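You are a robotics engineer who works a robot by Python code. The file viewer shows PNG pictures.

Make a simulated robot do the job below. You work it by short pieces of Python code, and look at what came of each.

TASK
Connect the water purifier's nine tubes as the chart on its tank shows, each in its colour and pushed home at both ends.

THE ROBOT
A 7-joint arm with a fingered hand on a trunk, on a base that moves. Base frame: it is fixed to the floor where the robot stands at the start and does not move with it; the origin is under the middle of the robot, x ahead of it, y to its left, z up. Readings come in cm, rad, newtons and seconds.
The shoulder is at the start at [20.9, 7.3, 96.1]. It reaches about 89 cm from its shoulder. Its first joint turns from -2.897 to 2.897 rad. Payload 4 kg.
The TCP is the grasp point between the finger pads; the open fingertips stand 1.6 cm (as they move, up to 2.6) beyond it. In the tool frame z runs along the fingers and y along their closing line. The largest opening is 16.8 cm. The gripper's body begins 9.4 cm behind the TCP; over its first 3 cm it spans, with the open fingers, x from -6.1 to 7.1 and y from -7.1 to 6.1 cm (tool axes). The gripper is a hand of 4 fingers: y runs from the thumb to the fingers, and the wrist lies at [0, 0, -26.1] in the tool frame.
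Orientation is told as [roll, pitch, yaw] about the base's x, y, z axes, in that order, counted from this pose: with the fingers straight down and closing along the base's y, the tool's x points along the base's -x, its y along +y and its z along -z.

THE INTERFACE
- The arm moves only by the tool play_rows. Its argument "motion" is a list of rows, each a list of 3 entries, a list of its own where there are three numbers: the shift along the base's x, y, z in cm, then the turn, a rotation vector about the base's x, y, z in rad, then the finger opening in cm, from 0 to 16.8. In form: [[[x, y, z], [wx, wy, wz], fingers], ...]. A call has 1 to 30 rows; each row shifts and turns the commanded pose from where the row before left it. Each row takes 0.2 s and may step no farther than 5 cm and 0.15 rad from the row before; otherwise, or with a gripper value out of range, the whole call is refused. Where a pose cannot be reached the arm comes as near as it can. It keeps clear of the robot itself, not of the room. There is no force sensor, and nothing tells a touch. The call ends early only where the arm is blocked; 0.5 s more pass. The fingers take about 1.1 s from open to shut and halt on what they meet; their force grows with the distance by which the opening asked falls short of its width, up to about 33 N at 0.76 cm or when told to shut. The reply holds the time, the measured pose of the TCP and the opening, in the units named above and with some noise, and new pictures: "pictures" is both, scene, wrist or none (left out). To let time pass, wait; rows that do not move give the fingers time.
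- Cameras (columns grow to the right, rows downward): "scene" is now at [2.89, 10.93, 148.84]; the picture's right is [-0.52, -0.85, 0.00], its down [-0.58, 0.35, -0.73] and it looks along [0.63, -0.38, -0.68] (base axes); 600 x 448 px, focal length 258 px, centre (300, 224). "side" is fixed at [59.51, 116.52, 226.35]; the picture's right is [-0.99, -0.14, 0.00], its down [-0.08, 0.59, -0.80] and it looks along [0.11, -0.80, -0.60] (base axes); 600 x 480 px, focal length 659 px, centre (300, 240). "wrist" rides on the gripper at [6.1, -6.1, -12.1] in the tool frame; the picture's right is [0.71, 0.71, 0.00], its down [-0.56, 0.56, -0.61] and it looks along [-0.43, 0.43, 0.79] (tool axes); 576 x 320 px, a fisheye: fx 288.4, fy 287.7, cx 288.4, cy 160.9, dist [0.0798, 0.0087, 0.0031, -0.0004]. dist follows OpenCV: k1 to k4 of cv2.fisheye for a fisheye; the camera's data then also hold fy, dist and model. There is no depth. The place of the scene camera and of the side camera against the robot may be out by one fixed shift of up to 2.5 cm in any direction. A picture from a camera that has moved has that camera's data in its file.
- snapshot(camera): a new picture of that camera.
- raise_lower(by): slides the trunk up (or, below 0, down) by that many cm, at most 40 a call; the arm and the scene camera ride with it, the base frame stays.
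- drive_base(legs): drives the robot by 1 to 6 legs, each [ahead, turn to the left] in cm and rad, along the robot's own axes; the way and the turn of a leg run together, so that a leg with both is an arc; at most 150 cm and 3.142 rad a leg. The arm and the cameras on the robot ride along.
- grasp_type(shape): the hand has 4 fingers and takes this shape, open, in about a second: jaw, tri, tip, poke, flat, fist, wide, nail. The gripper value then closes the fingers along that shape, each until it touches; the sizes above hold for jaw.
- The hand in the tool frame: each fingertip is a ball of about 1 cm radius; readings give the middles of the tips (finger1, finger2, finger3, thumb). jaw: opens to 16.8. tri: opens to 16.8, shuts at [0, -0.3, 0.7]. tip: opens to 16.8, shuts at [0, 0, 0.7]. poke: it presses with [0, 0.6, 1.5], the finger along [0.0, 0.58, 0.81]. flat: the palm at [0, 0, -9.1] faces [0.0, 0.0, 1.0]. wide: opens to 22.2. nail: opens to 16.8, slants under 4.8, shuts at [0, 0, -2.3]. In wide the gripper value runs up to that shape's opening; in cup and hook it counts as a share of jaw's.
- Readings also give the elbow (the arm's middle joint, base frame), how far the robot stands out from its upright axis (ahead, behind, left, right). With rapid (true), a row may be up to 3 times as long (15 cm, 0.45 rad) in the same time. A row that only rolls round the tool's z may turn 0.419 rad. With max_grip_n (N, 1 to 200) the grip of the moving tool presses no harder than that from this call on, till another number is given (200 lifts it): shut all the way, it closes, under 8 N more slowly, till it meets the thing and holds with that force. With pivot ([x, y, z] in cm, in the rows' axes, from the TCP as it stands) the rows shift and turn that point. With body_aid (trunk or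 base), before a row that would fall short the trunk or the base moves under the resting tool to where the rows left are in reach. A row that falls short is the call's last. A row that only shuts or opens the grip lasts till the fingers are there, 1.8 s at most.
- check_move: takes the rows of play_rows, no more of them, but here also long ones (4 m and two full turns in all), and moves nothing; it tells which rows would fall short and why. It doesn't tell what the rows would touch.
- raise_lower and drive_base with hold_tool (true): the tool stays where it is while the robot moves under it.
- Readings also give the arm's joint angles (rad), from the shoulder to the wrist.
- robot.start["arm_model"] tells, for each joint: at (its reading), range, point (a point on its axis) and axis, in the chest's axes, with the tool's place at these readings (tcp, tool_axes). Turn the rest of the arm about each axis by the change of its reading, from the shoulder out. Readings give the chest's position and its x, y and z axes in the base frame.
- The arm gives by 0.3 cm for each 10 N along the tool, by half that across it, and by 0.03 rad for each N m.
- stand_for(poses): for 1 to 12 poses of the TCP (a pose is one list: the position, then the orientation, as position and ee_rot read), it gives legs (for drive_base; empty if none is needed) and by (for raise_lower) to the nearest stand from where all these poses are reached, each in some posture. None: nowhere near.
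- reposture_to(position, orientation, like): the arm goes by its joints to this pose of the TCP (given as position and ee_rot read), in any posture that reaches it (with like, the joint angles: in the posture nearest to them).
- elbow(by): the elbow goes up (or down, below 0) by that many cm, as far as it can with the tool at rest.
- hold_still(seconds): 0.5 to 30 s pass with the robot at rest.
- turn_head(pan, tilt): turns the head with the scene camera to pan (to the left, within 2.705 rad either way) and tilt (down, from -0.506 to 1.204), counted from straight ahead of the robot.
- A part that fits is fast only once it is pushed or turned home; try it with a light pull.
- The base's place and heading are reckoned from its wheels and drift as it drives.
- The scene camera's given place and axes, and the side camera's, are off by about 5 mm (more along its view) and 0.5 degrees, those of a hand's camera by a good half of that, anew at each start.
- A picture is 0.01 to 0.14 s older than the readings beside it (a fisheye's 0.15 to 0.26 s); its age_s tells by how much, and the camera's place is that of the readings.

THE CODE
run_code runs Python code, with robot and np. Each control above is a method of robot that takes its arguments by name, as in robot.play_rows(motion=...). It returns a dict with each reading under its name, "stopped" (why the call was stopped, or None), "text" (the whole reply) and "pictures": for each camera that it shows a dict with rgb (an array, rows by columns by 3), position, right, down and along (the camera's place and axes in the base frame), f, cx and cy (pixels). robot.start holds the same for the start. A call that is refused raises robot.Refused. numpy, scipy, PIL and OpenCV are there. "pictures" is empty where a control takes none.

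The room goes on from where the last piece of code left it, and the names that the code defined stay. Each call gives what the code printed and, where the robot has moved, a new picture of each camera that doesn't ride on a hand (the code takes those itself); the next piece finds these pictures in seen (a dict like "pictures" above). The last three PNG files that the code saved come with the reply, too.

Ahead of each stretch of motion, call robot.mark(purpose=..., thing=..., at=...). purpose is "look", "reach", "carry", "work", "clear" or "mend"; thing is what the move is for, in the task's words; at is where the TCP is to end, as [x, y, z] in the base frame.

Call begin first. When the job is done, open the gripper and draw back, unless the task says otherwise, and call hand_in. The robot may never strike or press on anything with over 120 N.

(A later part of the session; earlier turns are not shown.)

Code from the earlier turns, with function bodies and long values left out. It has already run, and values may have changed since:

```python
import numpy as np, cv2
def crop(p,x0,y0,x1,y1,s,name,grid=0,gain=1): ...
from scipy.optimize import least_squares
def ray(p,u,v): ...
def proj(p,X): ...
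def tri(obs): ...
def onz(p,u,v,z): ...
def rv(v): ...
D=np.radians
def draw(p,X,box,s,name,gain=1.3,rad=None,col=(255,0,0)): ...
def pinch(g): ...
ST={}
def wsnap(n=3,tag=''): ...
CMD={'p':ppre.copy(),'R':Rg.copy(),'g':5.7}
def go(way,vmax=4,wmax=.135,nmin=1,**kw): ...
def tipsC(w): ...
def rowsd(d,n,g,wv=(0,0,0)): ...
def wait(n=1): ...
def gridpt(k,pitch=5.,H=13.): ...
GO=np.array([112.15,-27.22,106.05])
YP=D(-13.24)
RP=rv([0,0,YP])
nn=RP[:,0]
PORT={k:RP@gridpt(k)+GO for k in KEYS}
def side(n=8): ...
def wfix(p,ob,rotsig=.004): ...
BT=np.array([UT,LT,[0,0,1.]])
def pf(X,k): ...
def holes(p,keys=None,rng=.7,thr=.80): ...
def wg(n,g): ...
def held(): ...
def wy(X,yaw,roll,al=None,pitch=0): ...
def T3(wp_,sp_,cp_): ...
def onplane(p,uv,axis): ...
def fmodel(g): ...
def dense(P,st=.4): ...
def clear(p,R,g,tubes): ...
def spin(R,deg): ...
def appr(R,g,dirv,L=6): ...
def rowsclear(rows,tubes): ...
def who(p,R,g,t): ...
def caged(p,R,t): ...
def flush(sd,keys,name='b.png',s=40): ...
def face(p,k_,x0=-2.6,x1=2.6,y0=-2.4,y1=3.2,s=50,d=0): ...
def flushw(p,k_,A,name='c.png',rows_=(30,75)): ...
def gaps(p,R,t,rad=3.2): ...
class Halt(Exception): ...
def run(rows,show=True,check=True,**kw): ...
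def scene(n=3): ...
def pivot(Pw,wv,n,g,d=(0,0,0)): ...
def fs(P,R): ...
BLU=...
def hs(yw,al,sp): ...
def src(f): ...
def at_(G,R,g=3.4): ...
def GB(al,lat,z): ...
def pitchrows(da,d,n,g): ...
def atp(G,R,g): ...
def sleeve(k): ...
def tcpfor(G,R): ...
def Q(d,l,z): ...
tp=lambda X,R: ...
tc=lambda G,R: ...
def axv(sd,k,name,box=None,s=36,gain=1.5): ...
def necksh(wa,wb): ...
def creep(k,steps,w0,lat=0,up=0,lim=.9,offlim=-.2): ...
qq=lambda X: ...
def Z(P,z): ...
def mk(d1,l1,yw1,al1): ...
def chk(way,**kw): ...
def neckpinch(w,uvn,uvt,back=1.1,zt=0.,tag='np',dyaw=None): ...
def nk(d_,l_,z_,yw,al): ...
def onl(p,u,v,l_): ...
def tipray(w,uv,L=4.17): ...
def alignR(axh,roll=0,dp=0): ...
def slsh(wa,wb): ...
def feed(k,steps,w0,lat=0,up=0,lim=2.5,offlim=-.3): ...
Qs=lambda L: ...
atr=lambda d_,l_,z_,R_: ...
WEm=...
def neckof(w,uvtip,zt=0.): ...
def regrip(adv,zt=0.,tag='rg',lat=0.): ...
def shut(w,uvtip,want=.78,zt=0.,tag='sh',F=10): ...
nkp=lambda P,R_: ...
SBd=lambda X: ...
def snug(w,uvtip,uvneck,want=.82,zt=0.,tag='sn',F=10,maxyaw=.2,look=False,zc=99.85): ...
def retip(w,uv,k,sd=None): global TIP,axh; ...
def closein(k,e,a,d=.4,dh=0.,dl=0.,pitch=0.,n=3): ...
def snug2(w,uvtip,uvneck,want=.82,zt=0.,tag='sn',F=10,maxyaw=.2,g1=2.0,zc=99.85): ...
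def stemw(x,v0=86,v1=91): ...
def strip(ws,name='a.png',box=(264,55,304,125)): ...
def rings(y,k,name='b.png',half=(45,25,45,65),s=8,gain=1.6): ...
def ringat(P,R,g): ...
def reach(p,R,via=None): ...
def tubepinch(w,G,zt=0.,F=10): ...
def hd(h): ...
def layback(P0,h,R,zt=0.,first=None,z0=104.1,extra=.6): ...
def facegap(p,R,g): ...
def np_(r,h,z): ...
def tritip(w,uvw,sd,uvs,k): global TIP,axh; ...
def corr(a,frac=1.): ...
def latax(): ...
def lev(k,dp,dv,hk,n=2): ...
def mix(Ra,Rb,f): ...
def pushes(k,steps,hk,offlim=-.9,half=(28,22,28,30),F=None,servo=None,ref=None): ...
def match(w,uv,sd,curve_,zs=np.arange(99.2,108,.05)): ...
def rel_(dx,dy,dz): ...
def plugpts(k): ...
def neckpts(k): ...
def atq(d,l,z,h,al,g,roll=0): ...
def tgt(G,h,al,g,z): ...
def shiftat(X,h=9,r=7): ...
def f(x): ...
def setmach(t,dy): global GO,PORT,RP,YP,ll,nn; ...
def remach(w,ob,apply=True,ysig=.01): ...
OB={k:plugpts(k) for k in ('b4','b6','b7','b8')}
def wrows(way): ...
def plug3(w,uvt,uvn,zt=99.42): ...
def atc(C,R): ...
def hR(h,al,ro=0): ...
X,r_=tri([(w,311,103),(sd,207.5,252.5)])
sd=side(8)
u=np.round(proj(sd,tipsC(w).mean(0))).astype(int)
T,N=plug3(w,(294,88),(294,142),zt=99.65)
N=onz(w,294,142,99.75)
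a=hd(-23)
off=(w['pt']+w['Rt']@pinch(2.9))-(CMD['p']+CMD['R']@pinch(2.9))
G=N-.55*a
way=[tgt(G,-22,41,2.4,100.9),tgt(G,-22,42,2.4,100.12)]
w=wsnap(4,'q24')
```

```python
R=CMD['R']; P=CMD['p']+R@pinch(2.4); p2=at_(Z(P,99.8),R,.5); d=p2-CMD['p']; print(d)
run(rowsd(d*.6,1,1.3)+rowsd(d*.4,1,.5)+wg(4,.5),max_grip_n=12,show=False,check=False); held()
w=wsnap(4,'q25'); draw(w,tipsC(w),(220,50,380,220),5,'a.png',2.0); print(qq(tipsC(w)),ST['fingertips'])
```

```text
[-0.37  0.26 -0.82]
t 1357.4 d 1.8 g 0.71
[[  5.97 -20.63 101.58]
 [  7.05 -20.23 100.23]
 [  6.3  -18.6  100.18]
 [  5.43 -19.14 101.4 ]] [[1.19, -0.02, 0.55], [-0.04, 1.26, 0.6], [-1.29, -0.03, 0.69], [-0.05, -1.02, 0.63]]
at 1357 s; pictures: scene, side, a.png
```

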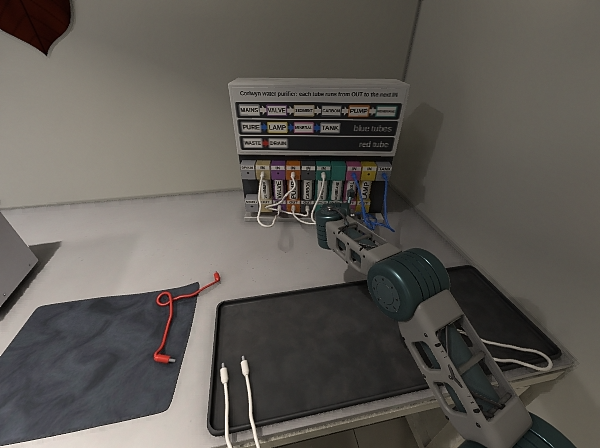

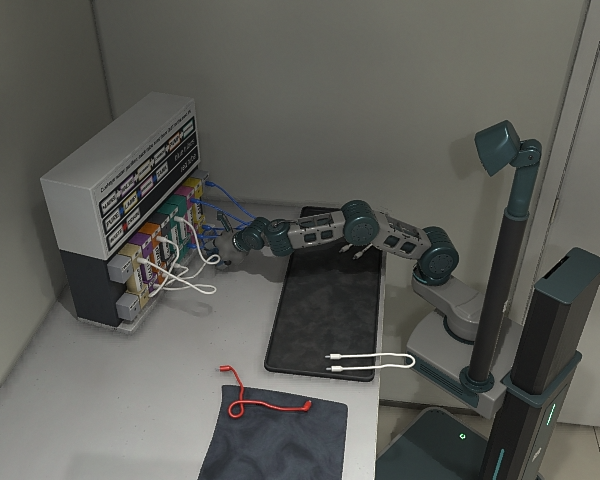

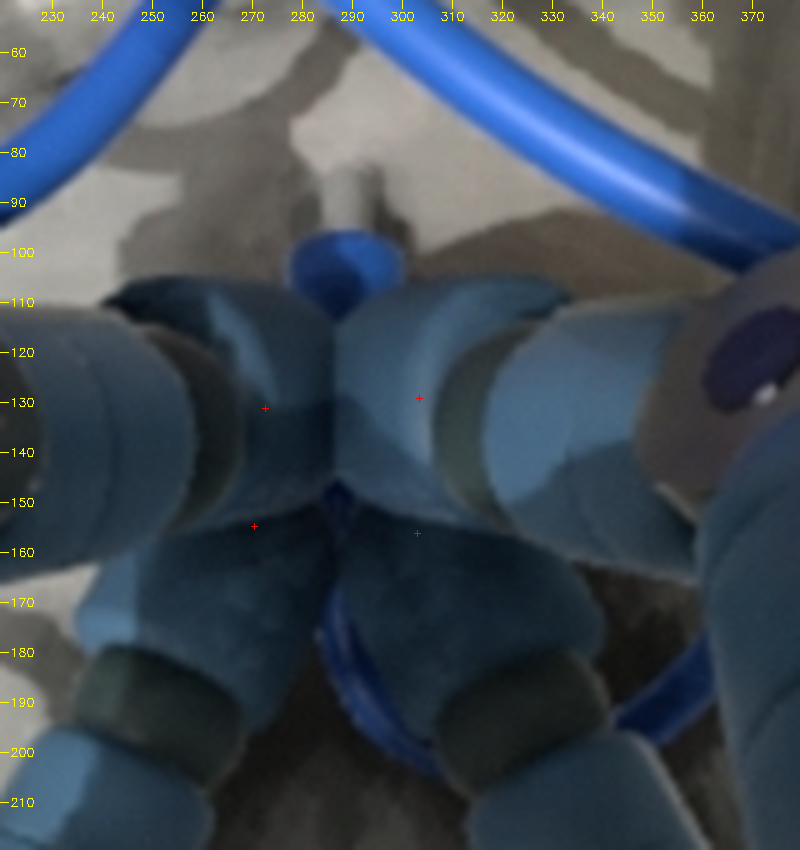

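```python
w25=w; N,a,al=neckof(w,(289,83)); NK=w['Rt'].T@(N-w['pt']); print(BT@NK)
robot.mark(purpose='carry',thing='blue tube, second plug',at=[float(x) for x in PORT['t8']-5*nn])
d=-1.2*hd(-22)+[0,0,2.2]
run(rowsd(d*[.1,.1,.3],1,.5)+rowsd(d*[.9,.9,.7],2,.5)+wait(2),show=False,check=False); held()
w=wsnap(4,'q26'); draw(w,tipsC(w),(220,50,380,220),5,'a.png',2.0); print(qq(tipsC(w)),ST['fingertips'])
sd=side(8); u=np.round(proj(sd,tipsC(w).mean(0))).astype(int); draw(sd,tipsC(w),(u[0]-25,u[1]-25,u[0]+25,u[1]+20),16,'b.png',1.6)
```

```text
neck ahead of tips 0.42 h 0.46 hand [-0.96 -0.1   1.26]
[-0.96 -0.1   1.26]
t 1358.5 d 2.01 g 0.71
[[  6.97 -20.18 103.08]
 [  8.17 -19.98 101.68]
 [  7.31 -18.16 101.68]
 [  6.44 -18.69 102.89]] [[1.19, -0.02, 0.55], [0.07, 1.45, 0.61], [-1.29, -0.03, 0.69], [-0.05, -1.02, 0.63]]
at 1359 s; pictures: scene, side, a.png, b.png
```

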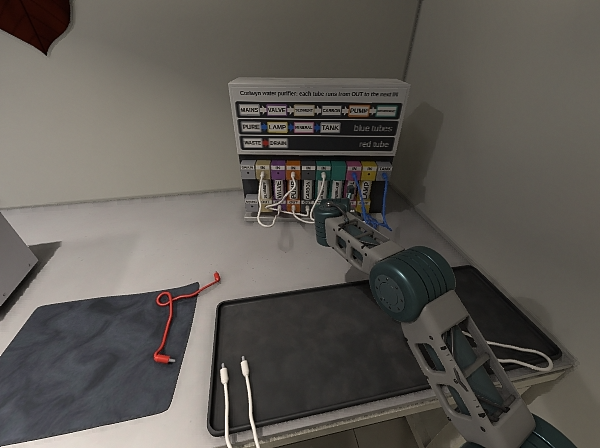

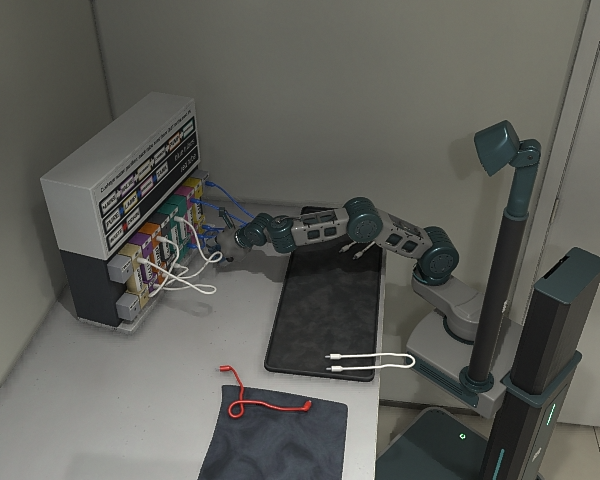

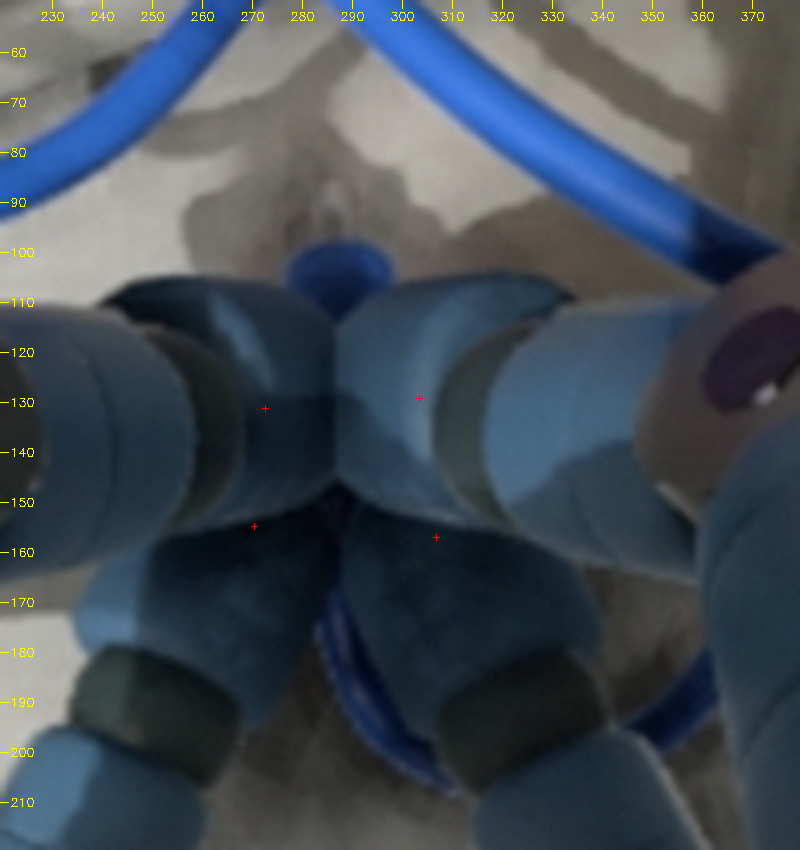

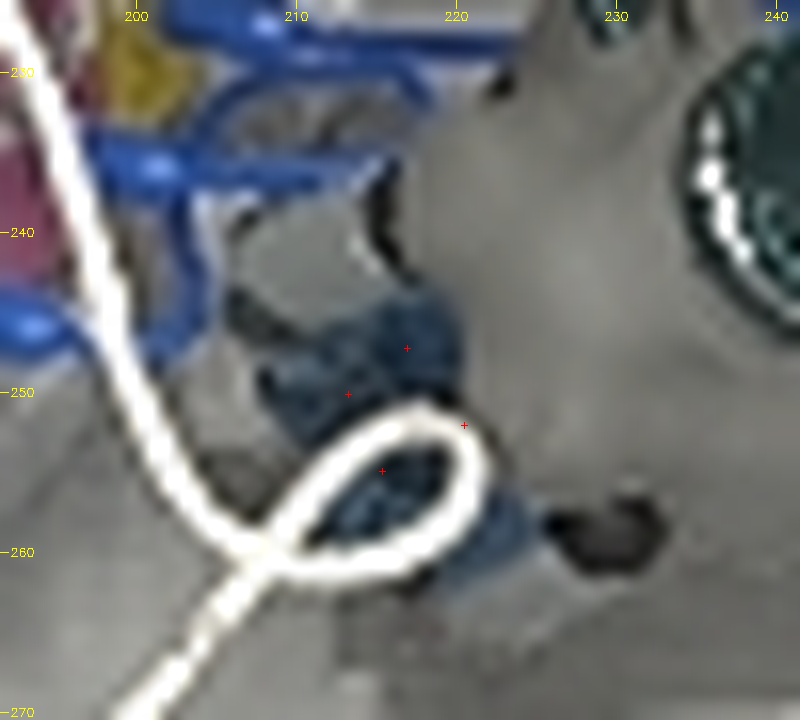

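```python
print(type(BLU),type(WEm))
sh=np.array([1.15,-.55,0])
try:
    TB={k:np.array(v)+sh for k,v in BLU.items()} if isinstance(BLU,dict) else {'blu':np.array(BLU)+sh}
except Exception as e: print(e)
TB['We']=np.array(WEm if not isinstance(WEm,dict) else list(WEm.values())[0])+[.95,-.5,0]
for k,v in TB.items(): print(k,len(v),qq(v[::max(1,len(v)//10)]).tolist())
X=w['pt']+w['Rt']@NK; Tt=X+4.15*(rv(-np.cross([0,0,1.],hd(-22))*D(-4))@hd(-22)); print(proj(w,Tt),qq(Tt))
TIP=w['Rt'].T@(Tt-w['pt']); axh=(TIP-NK)/np.linalg.norm(TIP-NK)
def atn(P,R): return np.array(P)-R@NK
way=[]
for d_,l_,z_,h_,al_ in ((10,-17.3,103.5,-14,42),(12,-16,108,-6,42),(12,-15.5,114,-2,42),(11,-16.5,120.5,0,42),(9.5,-21,122.3,0,42),(8,-24.3,120.6,0,42)):
    R=hR(h_,al_); way.append((atn(Q(d_,l_,z_),R),R,.5)); print(clear(*way[-1],TB))
print(chk(way,vmax=2.5,wmax=.06))
```

```text
<class 'numpy.ndarray'> <class 'numpy.ndarray'>
blu 192 [[2.82, -19.96, 119.05], [9.79, -21.91, 116.14], [16.76, -23.86, 113.23], [19.36, -24.22, 108.79], [11.54, -24.57, 107.49], [3.73, -24.92, 106.19], [8.95, -29.23, 116.08], [16.04, -28.36, 112.56], [17.5, -24.92, 108.4], [10.75, -22.33, 107.13], [3.22, -20.08, 106.1]]
We 93 [[2.86, -9.96, 119.05], [6.62, -8.99, 118.28], [10.03, -8.46, 117.12], [13.5, -8.35, 115.64], [17.04, -8.92, 113.5], [17.74, -8.98, 110.0], [15.97, -7.94, 106.88], [13.22, -5.74, 106.38], [10.42, -3.6, 106.18], [7.11, -1.69, 106.07], [3.8, -0.19, 106.02]]
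[289.08  85.32] [[  3.51 -20.81 100.96]]
{'blu': 2.0, 'We': 1.1, 'tab': 3.9, 'face': 8.0}
{'blu': 2.6, 'We': 1.6, 'tab': 8.4, 'face': 10.1}
{'blu': 4.3, 'We': 2.6, 'tab': 14.4, 'face': 10.2}
{'blu': 5.4, 'We': 6.8, 'tab': 20.9, 'face': 9.2}
{'blu': 4.9, 'We': 11.1, 'tab': 22.7, 'face': 8.8}
{'blu': 3.3, 'We': 12.8, 'tab': 21.0, 'face': 6.2}
ok
at 1359 s; pictures: scene, side
```

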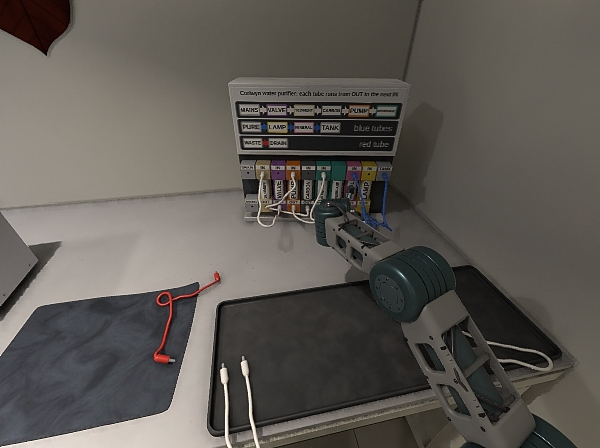

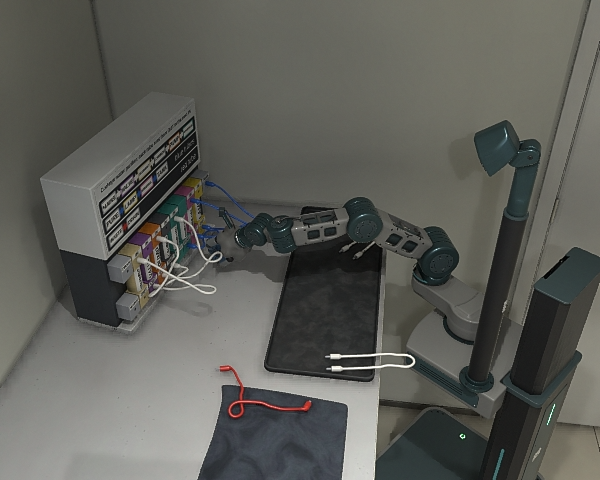

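```python
way=[]
for d_,l_,z_,h_,al_ in ((10.5,-17.3,103.0,-14,42),(14,-16,107,-6,42),(14,-15.5,113,-2,42)):
    R=hR(h_,al_); way.append((atn(Q(d_,l_,z_),R),R,.5))
go(way,vmax=2.0,wmax=.05,show=False,max_grip_n=14); run(wait(2),show=False); held()
w=wsnap(4,'q27'); draw(w,tipsC(w),(220,50,380,220),5,'a.png',2.0); print(qq(tipsC(w)),ST['fingertips'])
sd=side(8); u=np.round(proj(sd,tipsC(w).mean(0))).astype(int); draw(sd,tipsC(w),(u[0]-45,u[1]-30,u[0]+35,u[1]+50),10,'b.png',1.6)
```

```text
t 1361.6 d 2.01 g 0.72
[[ 13.53 -17.   114.66]
 [ 14.73 -17.2  113.26]
 [ 14.53 -15.2  113.26]
 [ 13.52 -15.41 114.47]] [[1.19, -0.02, 0.55], [0.07, 1.45, 0.61], [-1.29, -0.03, 0.69], [-0.05, -1.02, 0.63]]
at 1362 s; pictures: scene, side, a.png, b.png
```

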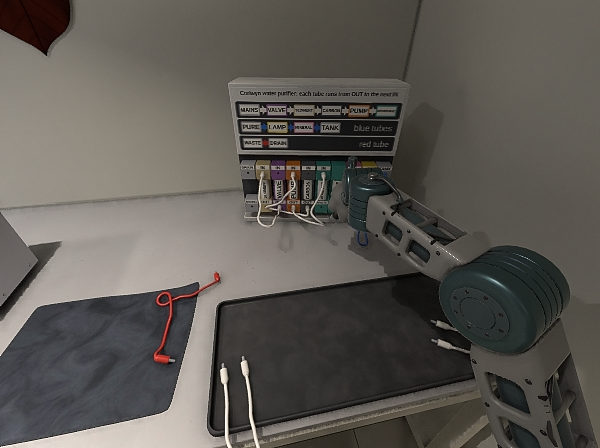

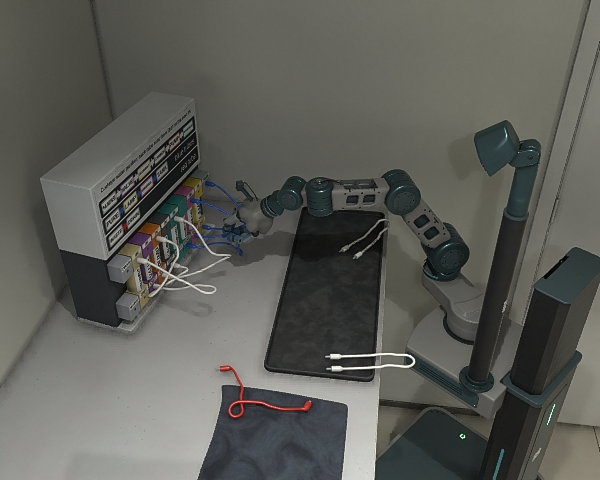

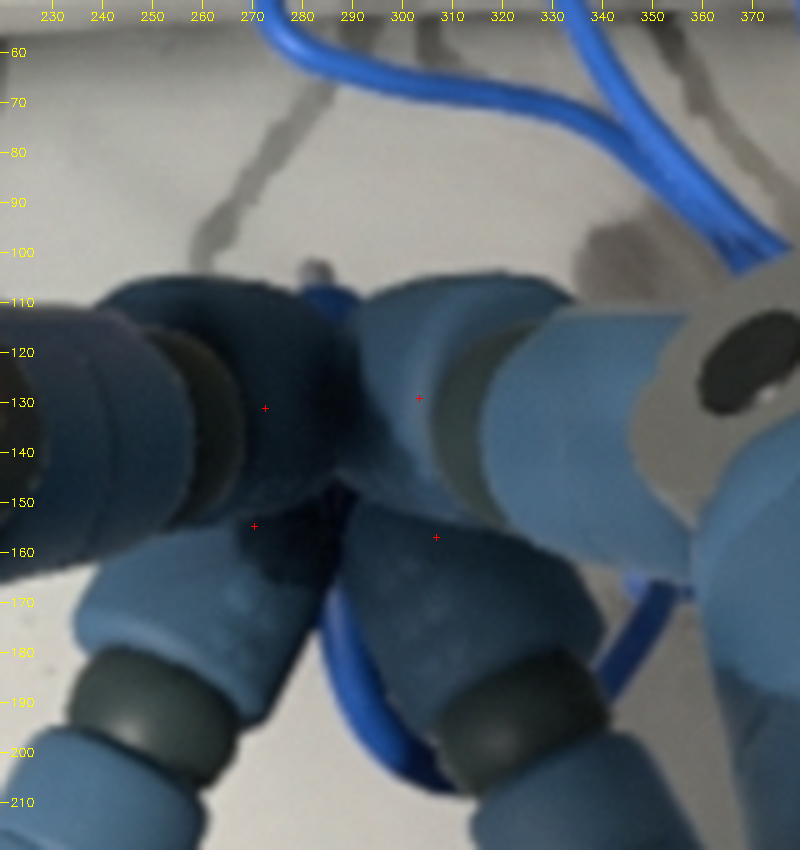

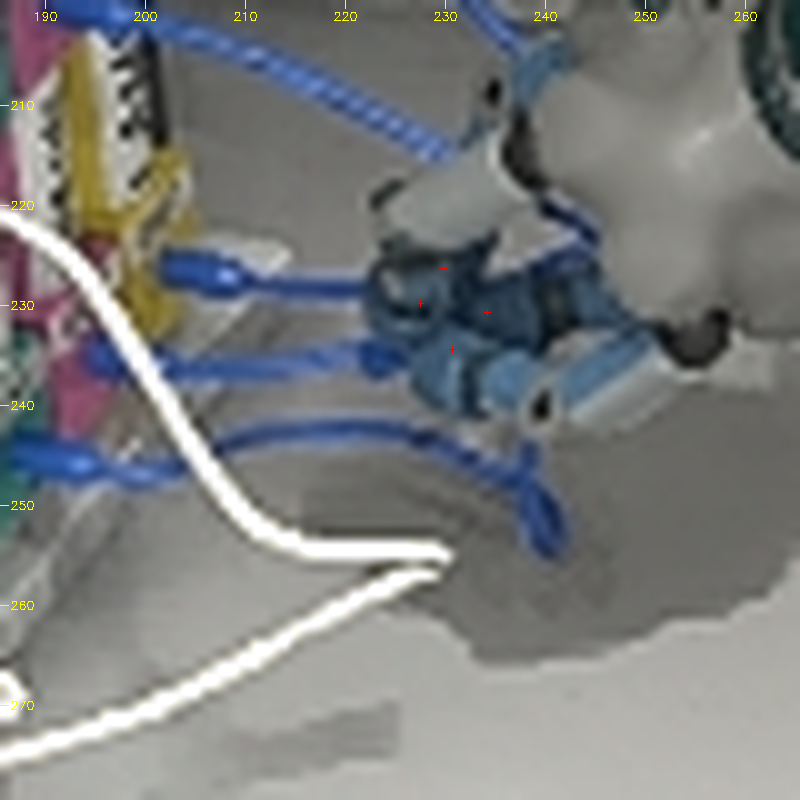

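```python
def tipray(w,uv,L=4.15,far=True):
    Nk=w['pt']+w['Rt']@NK; r=ray(w,*uv); r=r[-1] if isinstance(r,tuple) else r; o=w['position']; b=(Nk-o)@r; c=np.linalg.norm(Nk-o)**2-L*L; s=b+np.sqrt(max(b*b-c,0))*(1 if far else -1); X=o+s*r
    a=BT@w['Rt'].T@(X-Nk)/L; aw=RP.T@(X-Nk)/L; print('rel',np.degrees(np.arctan2(a[0],a[2])).round(1),'lat',np.degrees(np.arcsin(a[1])).round(1),'world pitch',np.degrees(np.arcsin(aw[2])).round(1),'head',np.degrees(np.arctan2(aw[1],aw[0])).round(1)); return X
X=tipray(w,(283,104)); print(proj(sd,X),proj(sd,w['pt']+w['Rt']@NK))
way=[]
for d_,l_,z_,h_,al_ in ((13,-16,117,-2,35),(12,-18,121.5,-2,28),(10.5,-22,122.5,-2,24),(9,-24.3,121.0,-2,22)):
    R=hR(h_,al_); way.append((atn(Q(d_,l_,z_),R),R,.5)); print(clear(*way[-1],TB))
for al_ in (-5,5,15):
    R=hR(0,al_); print(al_,clear(atn(PORT['t8']-2.8*nn,R),R,.5,TB),reach(atn(PORT['t8']-2.8*nn,R),R))
print(chk(way,vmax=2.,wmax=.05))
```

```text
rel 12.4 lat 5.4 world pitch -29.7 head 3.7
[220.11 237.02] [231.26 233.38]
{'blu': 5.0, 'We': 4.7, 'tab': 17.3, 'face': 11.4}
{'blu': 5.8, 'We': 8.4, 'tab': 21.8, 'face': 10.6}
{'blu': 5.4, 'We': 11.3, 'tab': 22.5, 'face': 9.9}
{'blu': 3.8, 'We': 12.3, 'tab': 20.8, 'face': 7.8}
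-5 {'blu': -1.3, 'We': 11.1, 'tab': 13.5, 'face': 2.4} ok
5 {'blu': -0.7, 'We': 11.4, 'tab': 17.2, 'face': 2.2} ok
15 {'blu': 0.2, 'We': 11.5, 'tab': 18.1, 'face': 1.9} ok
ok
at 1362 s; pictures: scene, side
```

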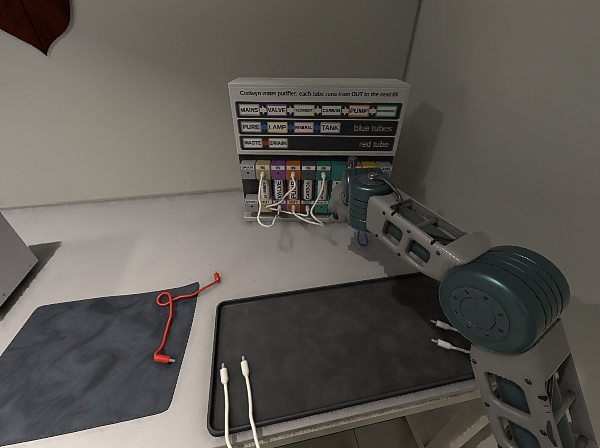

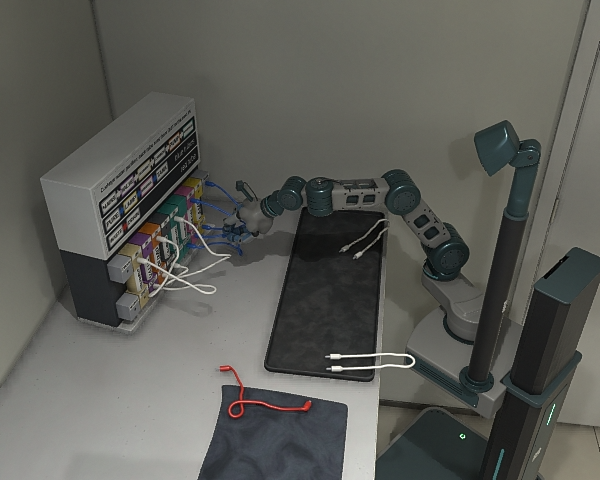

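```python
go(way,vmax=1.8,wmax=.045,show=False); run(wait(2),show=False); held()
w=wsnap(4,'q28'); draw(w,tipsC(w),(200,20,380,220),4.5,'a.png',2.0); print(qq(tipsC(w)),ST['fingertips'])
sd=side(8); u=np.round(proj(sd,tipsC(w).mean(0))).astype(int); draw(sd,tipsC(w),(u[0]-40,u[1]-25,u[0]+40,u[1]+65),9,'b.png',1.6)
print(holes(w,['t8','t6'],thr=.7),proj(w,PORT['t8']),proj(w,PORT['t6']) if 't6' in PORT else None)
```

```text
t 1364.8 d 2.01 g 0.72
[[  8.95 -25.7  122.96]
 [  9.59 -25.92 121.24]
 [  9.41 -23.92 121.29]
 [  8.88 -24.11 122.77]] [[1.19, -0.02, 0.55], [0.07, 1.45, 0.61], [-1.29, -0.03, 0.69], [-0.05, -1.02, 0.63]]
Traceback (most recent call last):
  File "code666", line 4, in <module>
    print(holes(w,['t8','t6'],thr=.7),proj(w,PORT['t8']),proj(w,PORT['t6']) if 't6' in PORT else None)
          ~~~~~^^^^^^^^^^^^^^^^^^^^^^
  File "code69", line 7, in holes
    uv=proj(p,PORT[k])
              ~~~~^^^
KeyError: 't6'
at 1365 s; pictures: scene, side, a.png, b.png
```

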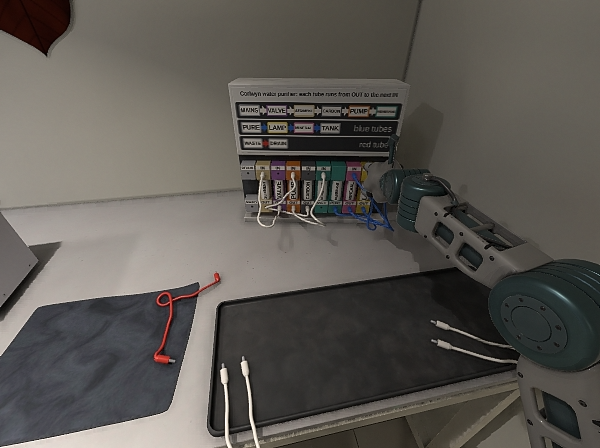

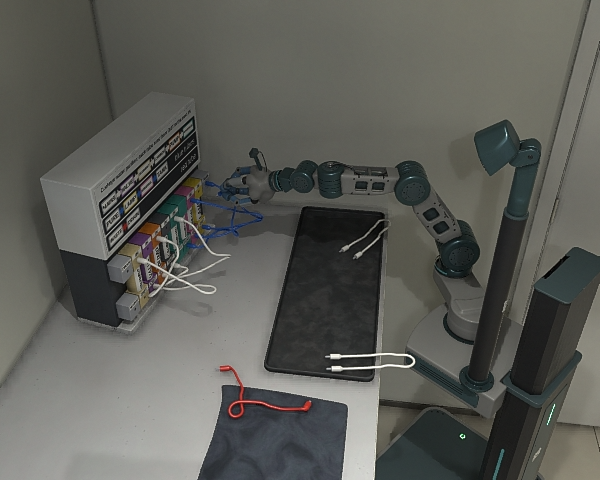

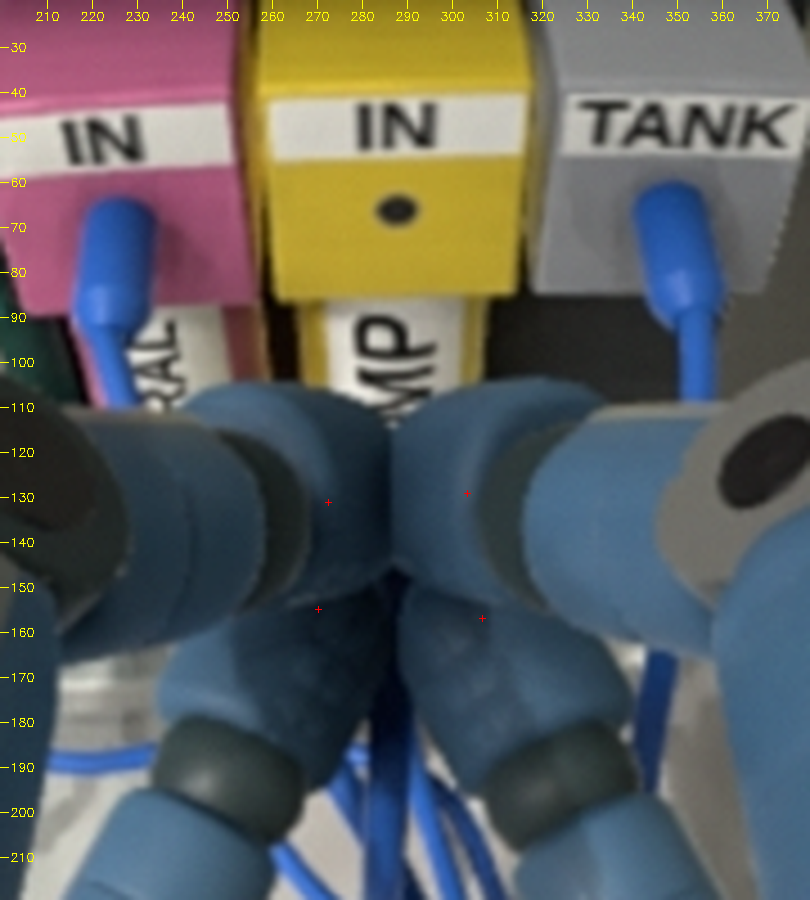

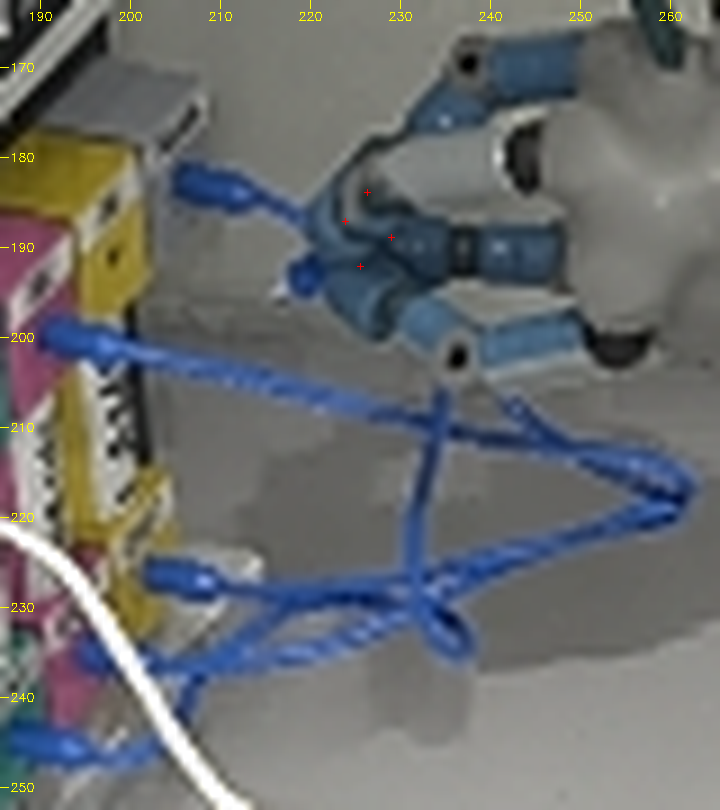

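```python
sd=side(16)
def dark(p,k,r=2.2):
    u=proj(p,PORT[k]); g=p['rgb'].astype(float).max(2); ui=np.round(u).astype(int); ys,xs=np.mgrid[ui[1]-3:ui[1]+4,ui[0]-3:ui[0]+4]; P=g[ui[1]-3:ui[1]+4,ui[0]-3:ui[0]+4]
    def f(x): return ((x[0]-x[1]*np.exp(-((xs-x[2])**2/(2*.55**2)+(ys-x[3])**2/(2*.75**2)))-P)*(np.hypot(xs-u[0],(ys-u[1])*.8)<r)).ravel()
    s=least_squares(f,[np.median(P),40,u[0],u[1]]); return s.x[2:],s.x[1]
for k in ('t0','t2','t4','t8','b0','b1','b5'):
    c,a=dark(sd,k); print(k,(c-proj(sd,PORT[k])).round(2),round(a))
ob=holes(w,['t8'],thr=.7); print(ob,proj(w,PORT['t8']))
X,r_=tri([(w,*ob['t8']),(sd,*dark(sd,'t8')[0])]); print(pf(X,'t8'),r_)
Nk=w['pt']+w['Rt']@NK; print(proj(sd,Nk),qq(Nk))
for pt in (-20,-30,-40,-50):
    for hh in (0,15,-15): print(pt,hh,proj(sd,Nk+4.15*(np.cos(D(pt))*hd(hh)+[0,0,np.sin(D(pt))])).round(1),end='; ')
    print()
crop(sd,208,183,232,203,36,'a.png',grid=2,gain=1.6)
```

```text
t0 [0.08 0.19] 49
t2 [-0.06  0.21] 46
t4 [-0.05 -0.11] 29
t8 [-0.88  0.23] 33
b0 [0.25 0.04] 85
b1 [-0.03  0.11] 83
b5 [-0.05  0.43] 84
{'t8': array([287.84,  66.33])} [285.   69.2]
[ 0.49 -0.24 -0.23] [0.08, 0.08]
[225.69 190.82] [[  8.94 -24.96 121.  ]]
-20 0 [214.  192.4]; -20 15 [212.9 194.3]; -20 -15 [215.9 190.8]; 
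-30 0 [215.1 194.5]; -30 15 [214.1 196.2]; -30 -15 [216.9 193. ]; 
-40 0 [216.5 196.4]; -40 15 [215.7 197.9]; -40 -15 [218.1 195.1]; 
-50 0 [218.2 198.2]; -50 15 [217.5 199.5]; -50 -15 [219.5 197.1];
at 1365 s; pictures: a.png
```

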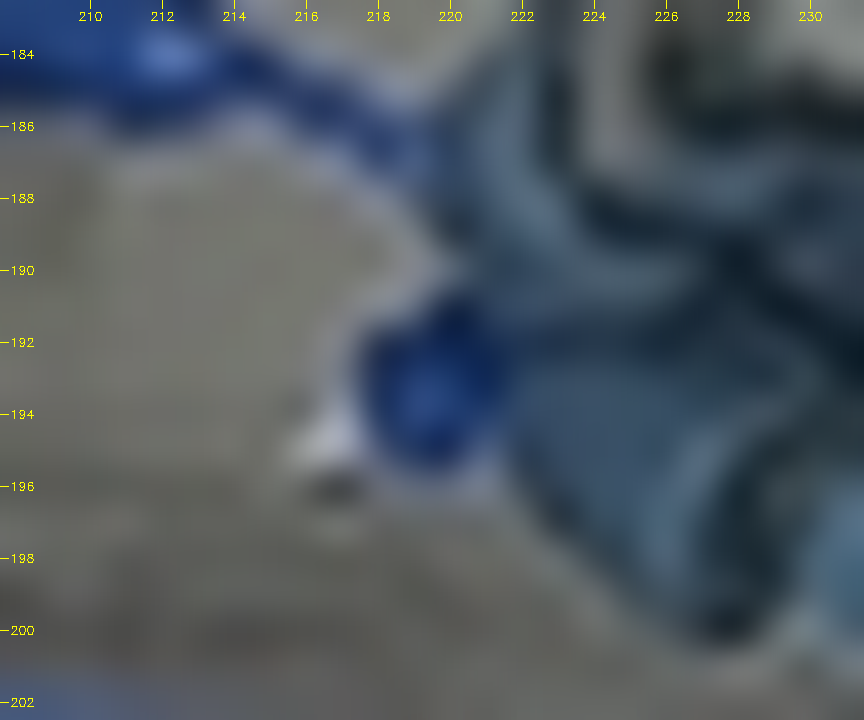

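```python
od={k:dark(sd,k)[0] for k in ('t0','t2','t4','t8','b0','b1','b5')}
def f(x):
    R=rv([0,0,YP+x[2]]); P=lambda k:R@gridpt(k)+GO+[x[0],x[1],0]
    return np.r_[np.concatenate([(proj(sd,P(k))+x[3:5]-uv)/.15 for k,uv in od.items()]),(proj(w,P('t8'))-ob['t8'])/1.0,x[3:5]/.1]
s=least_squares(f,np.zeros(5),loss='soft_l1'); print(RP.T@np.r_[s.x[:2],0],np.degrees(s.x[2]),s.x[3:],s.fun.round(1))
setmach(s.x[:2],s.x[2]); print(ob,proj(w,PORT['t8']))
draw(w,np.array([PORT[k]-d_*nn for k in ('t7','t9') for d_ in (0,2.8)]+[PORT['t8']]),(200,20,380,120),5,'a.png',1.5,rad=[.65,.3,.65,.3,.33])
# height of the cap's top edge
r=ray(w,288,39); r=r[-1] if isinstance(r,tuple) else r; s_=((PORT['t8']-w['position'])@nn)/(r@nn); print(qq(w['position']+s_*r))
flush(sd,['b4','b6','b7','b8','t7','t9','t5'],'b.png')
```

```text
[ 0.1 -0.   0. ] 0.3730638637149008 [0.01 0.11] [ 0.7 -0.2  0.1 -0.7 -1.3  1.1  1.7 -1.7 -0.5  0.8  0.6  0.1 -1.9 -2.7 -2.9  1.1  0.1  1.1]
{'t8': array([287.84,  66.33])} [284.93  67.46]
[[ -0.   -25.25 121.86]]
at 1365 s; pictures: a.png, b.png
```

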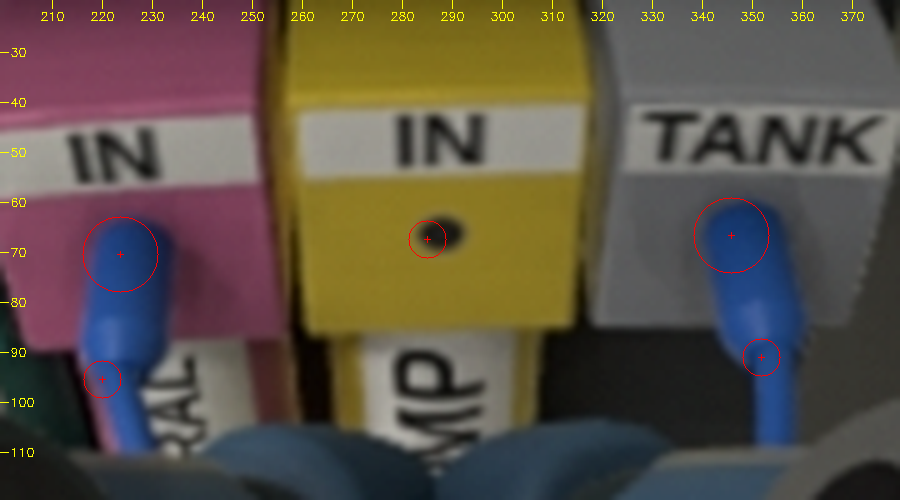

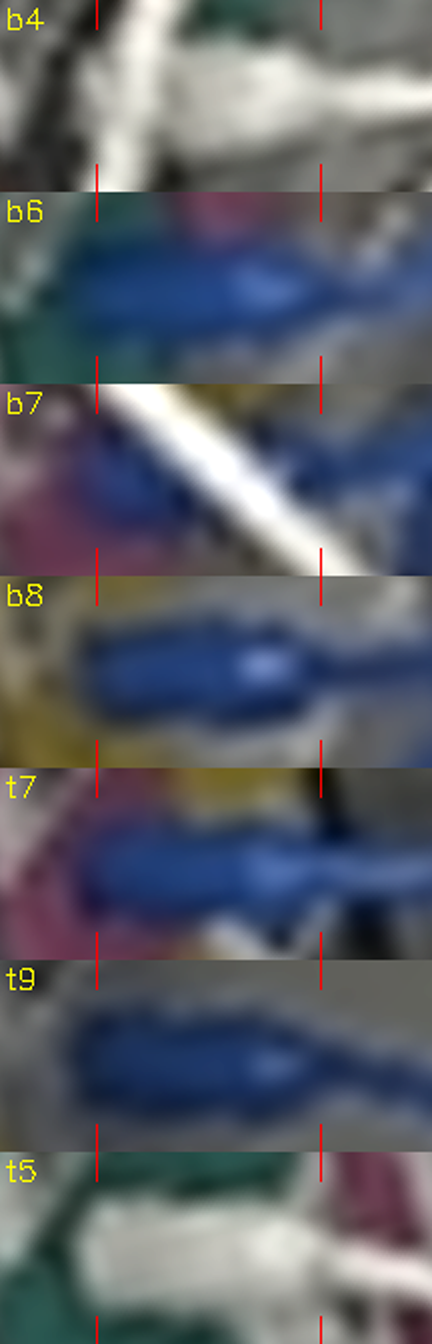

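```python
y=wfix(w,ob); offh=(y['pt']+y['Rt']@NK)-(CMD['p']+CMD['R']@NK); print(RP.T@offh)
robot.mark(purpose='mend',thing='blue tube, second plug (level it)',at=[float(x) for x in Q(4,-25,123.5)])
way=[]
for d_,l_,z_,h_,al_ in ((7.2,-25,124,-1,22),(4.5,-25,125.6,0,22),(2.5,-25,125.3,0,22),(2.7,-25,123.9,0,28),(3.05,-25,122.15,0,38)):
    R=hR(h_,al_); way.append((atn(Q(d_,l_,z_)-offh,R),R,.5))
print(chk(way,vmax=1.3,wmax=.05),clear(*way[-1],TB))
go(way,vmax=1.3,wmax=.05,show=False); run(wait(2),show=False); held()
w=wsnap(4,'q29'); draw(w,tipsC(w),(200,20,380,220),4.5,'a.png',2.0); print(qq(tipsC(w)),ST['fingertips'],qq(w['pt']+w['Rt']@NK))
sd=side(8); u=np.round(proj(sd,w['pt']+w['Rt']@NK)).astype(int); draw(sd,[w['pt']+w['Rt']@NK],(u[0]-25,u[1]-20,u[0]+25,u[1]+30),16,'b.png',1.6)
```

```text
[ 0.   -0.43 -0.06]
ok {'blu': 3.9, 'We': 12.1, 'tab': 22.5, 'face': 2.4}
t 1369.2 d 1.93 g 0.39
[[  2.5  -25.85 123.92]
 [  3.55 -25.97 122.38]
 [  3.61 -24.05 122.45]
 [  2.56 -24.09 123.83]] [[1.26, 0.0, 0.7], [0.03, 1.4, 0.82], [-1.32, 0.03, 0.73], [-0.06, -1.17, 0.71]] [[  3.2  -25.06 122.11]]
at 1369 s; pictures: scene, side, a.png, b.png
```

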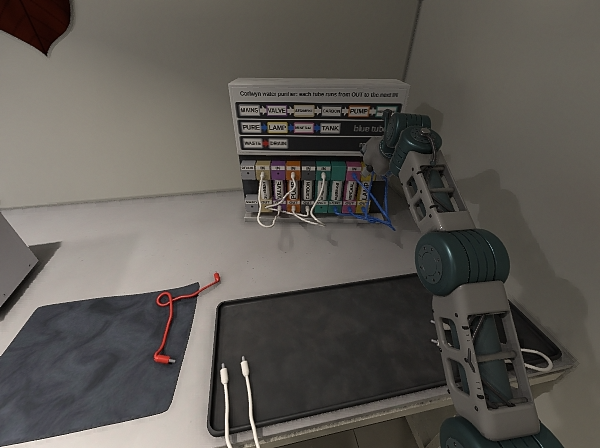

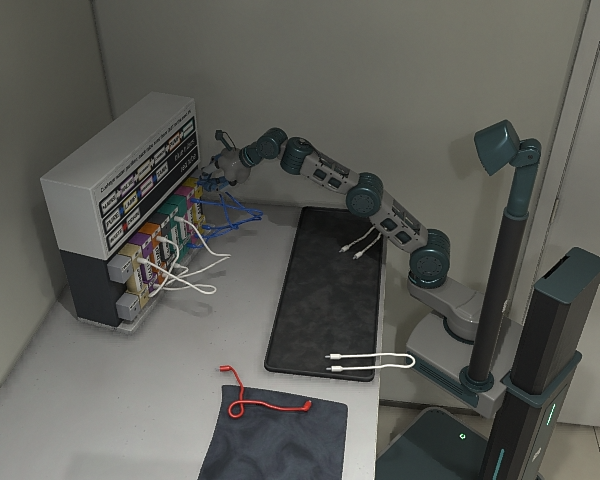

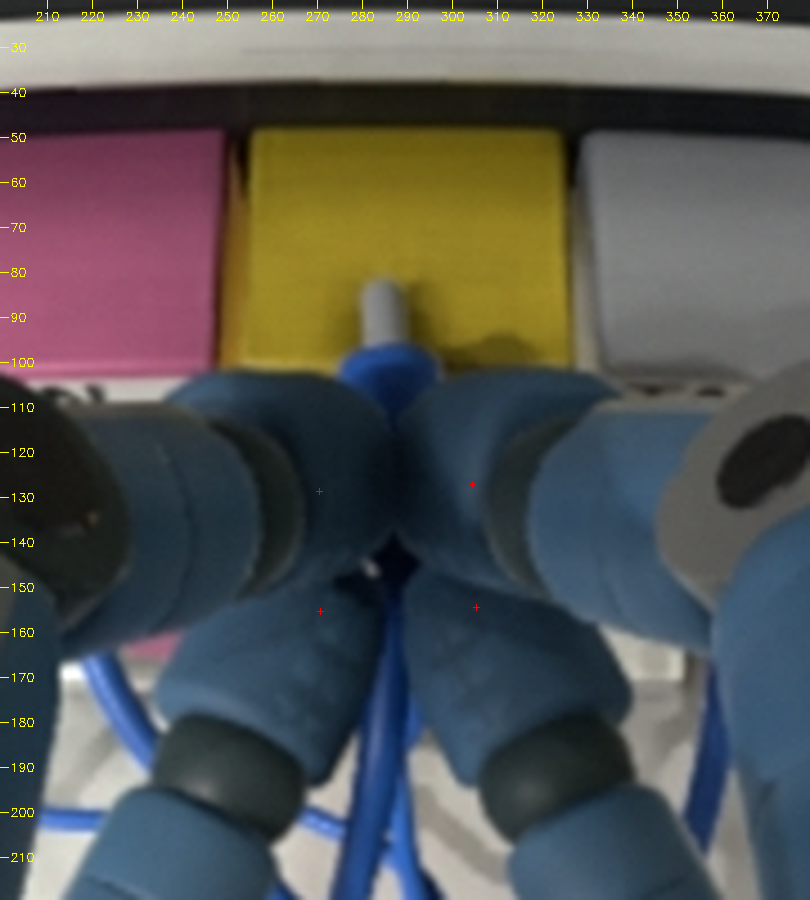

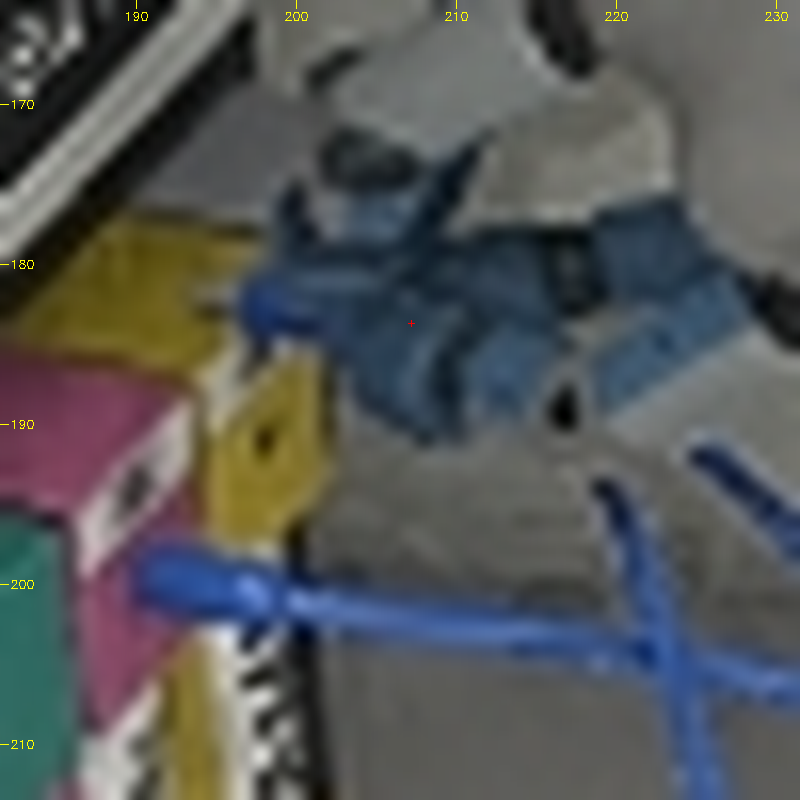

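```python
robot.mark(purpose='carry',thing='blue tube, second plug',at=[float(x) for x in PORT['t8']-5.5*nn+[0,0,1]])
run(wg(2,.5),max_grip_n=22,show=False,check=False)
way=[]
for d_,l_,z_,h_,al_ in ((4.4,-25,122.25,0,37),(5.7,-25,121.6,-1,36),(5.8,-24.9,119.6,-2,35)):
    R=hR(h_,al_); way.append((atn(Q(d_,l_,z_)-offh,R),R,.5))
go(way,vmax=1.1,wmax=.04,show=False); run(wait(2),show=False); held()
w=wsnap(4,'q30'); draw(w,tipsC(w),(230,40,350,170),6,'a.png',1.6); print(qq(tipsC(w)),ST['fingertips'],qq(w['pt']+w['Rt']@NK))
sd=side(12); u=np.round(proj(sd,w['pt']+w['Rt']@NK)).astype(int); crop(sd,u[0]-22,u[1]-10,u[0]+4,u[1]+12,34,'b.png',grid=2,gain=1.5)
```

```text
t 1372.6 d 1.8 g 0.42
[[  5.27 -25.87 121.24]
 [  6.28 -25.92 119.78]
 [  6.18 -24.12 119.82]
 [  5.27 -24.1  121.14]] [[1.26, 0.0, 0.7], [0.06, 1.31, 0.72], [-1.17, 0.0, 0.72], [-0.06, -1.17, 0.71]] [[  5.85 -25.06 119.4 ]]
at 1373 s; pictures: scene, side, a.png, b.png
```

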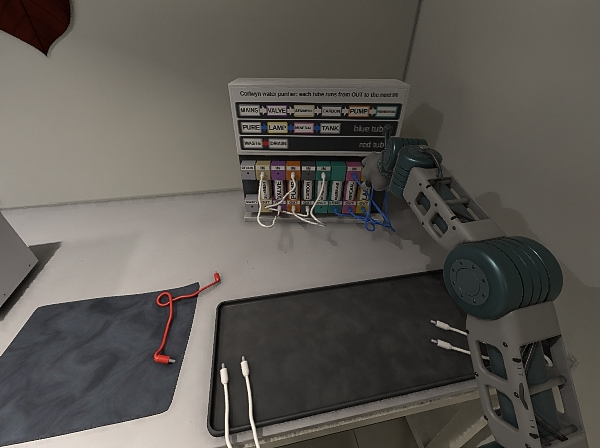

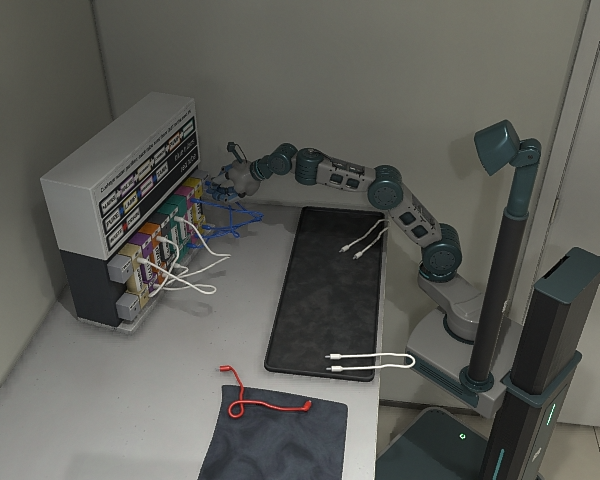

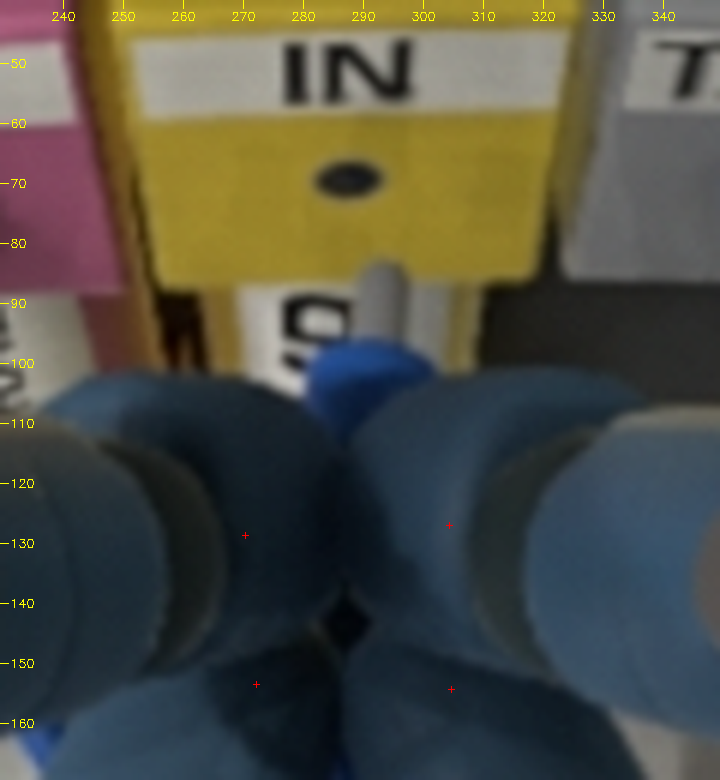

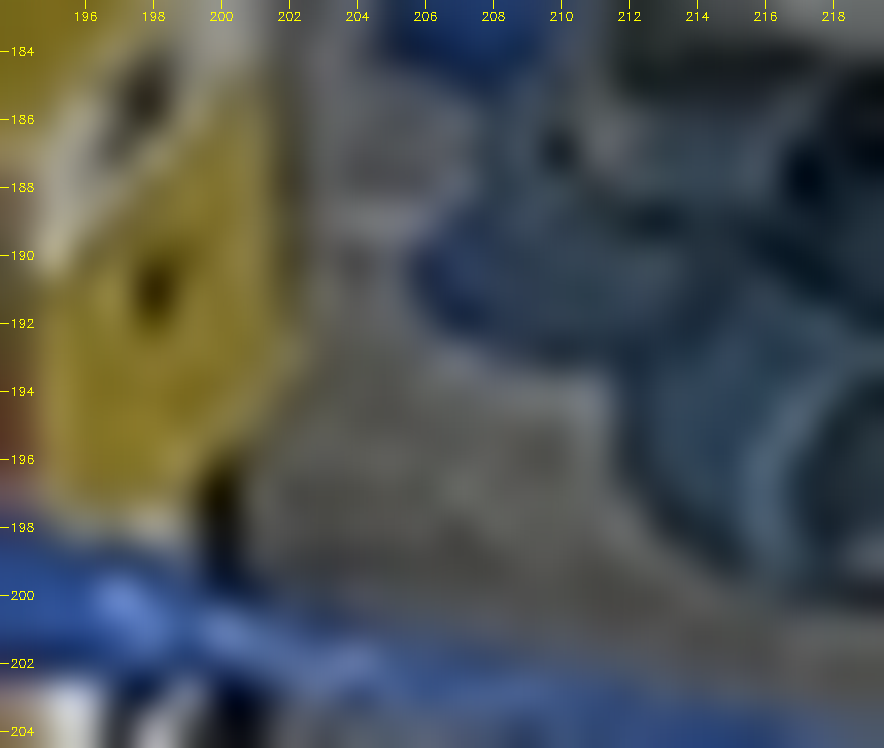

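```python
ob=holes(w,['t8'],thr=.7); y=wfix(w,ob); print(ob,y['corr'].round(3))
e,a=tritip(y,(293.3,85),sd,(203.0,189.8),'t8')
X=tipray(y,(293.3,85)); print(pf(X,'t8'),proj(sd,X),pf(y['pt']+y['Rt']@NK,'t8'))
```

```text
{'t8': array([287.79,  69.52])} [ 0.11  0.15  0.05  0.   -0.    0.  ]
tip [-1.47 -0.29  0.44] res [0.03, 0.03] len 4.32 axis [ 0.99 -0.1   0.01] rel 35.5 -3.6
rel 38.9 lat -3.7 world pitch 4.0 head -5.6
[-1.65 -0.28  0.68] [203.52 189.22] [-5.77  0.12  0.4 ]
at 1373 s; pictures: none, as the robot has not moved
```

```python
k='t8'; robot.mark(purpose='work',thing='blue tube into LAMP IN',at=[float(x) for x in PORT[k]-3.3*nn+[0,0,1]])
a=np.array([1,-.098,.025]); a/=np.linalg.norm(a)
dv=RP@(np.array([-.55,0,.02])-np.array([-1.5,-.29,.47]))
run(pivot(CMD['p']+CMD['R']@TIP,corr(a),3,.5,dv)+wait(2),show=False)
w=wsnap(3,'q31'); ob=holes(w,[k],thr=.6); y=wfix(w,ob) if ob else w; print(ob,pf(y['pt']+y['Rt']@TIP,k),pf(y['pt']+y['Rt']@NK,k))
draw(y,[y['pt']+y['Rt']@TIP,PORT[k]],(255,55,320,115),12,'a.png',1.6,rad=[.25,.33])
sd=side(12); axv(sd,k,'b.png'); held()
```

```text
{'t8': array([293.87,  76.38])} [-0.62  0.01  0.02] [-4.94  0.02  0.09]
t 1374.1 d 1.69 g 0.39
at 1374 s; pictures: scene, side, a.png, b.png
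```

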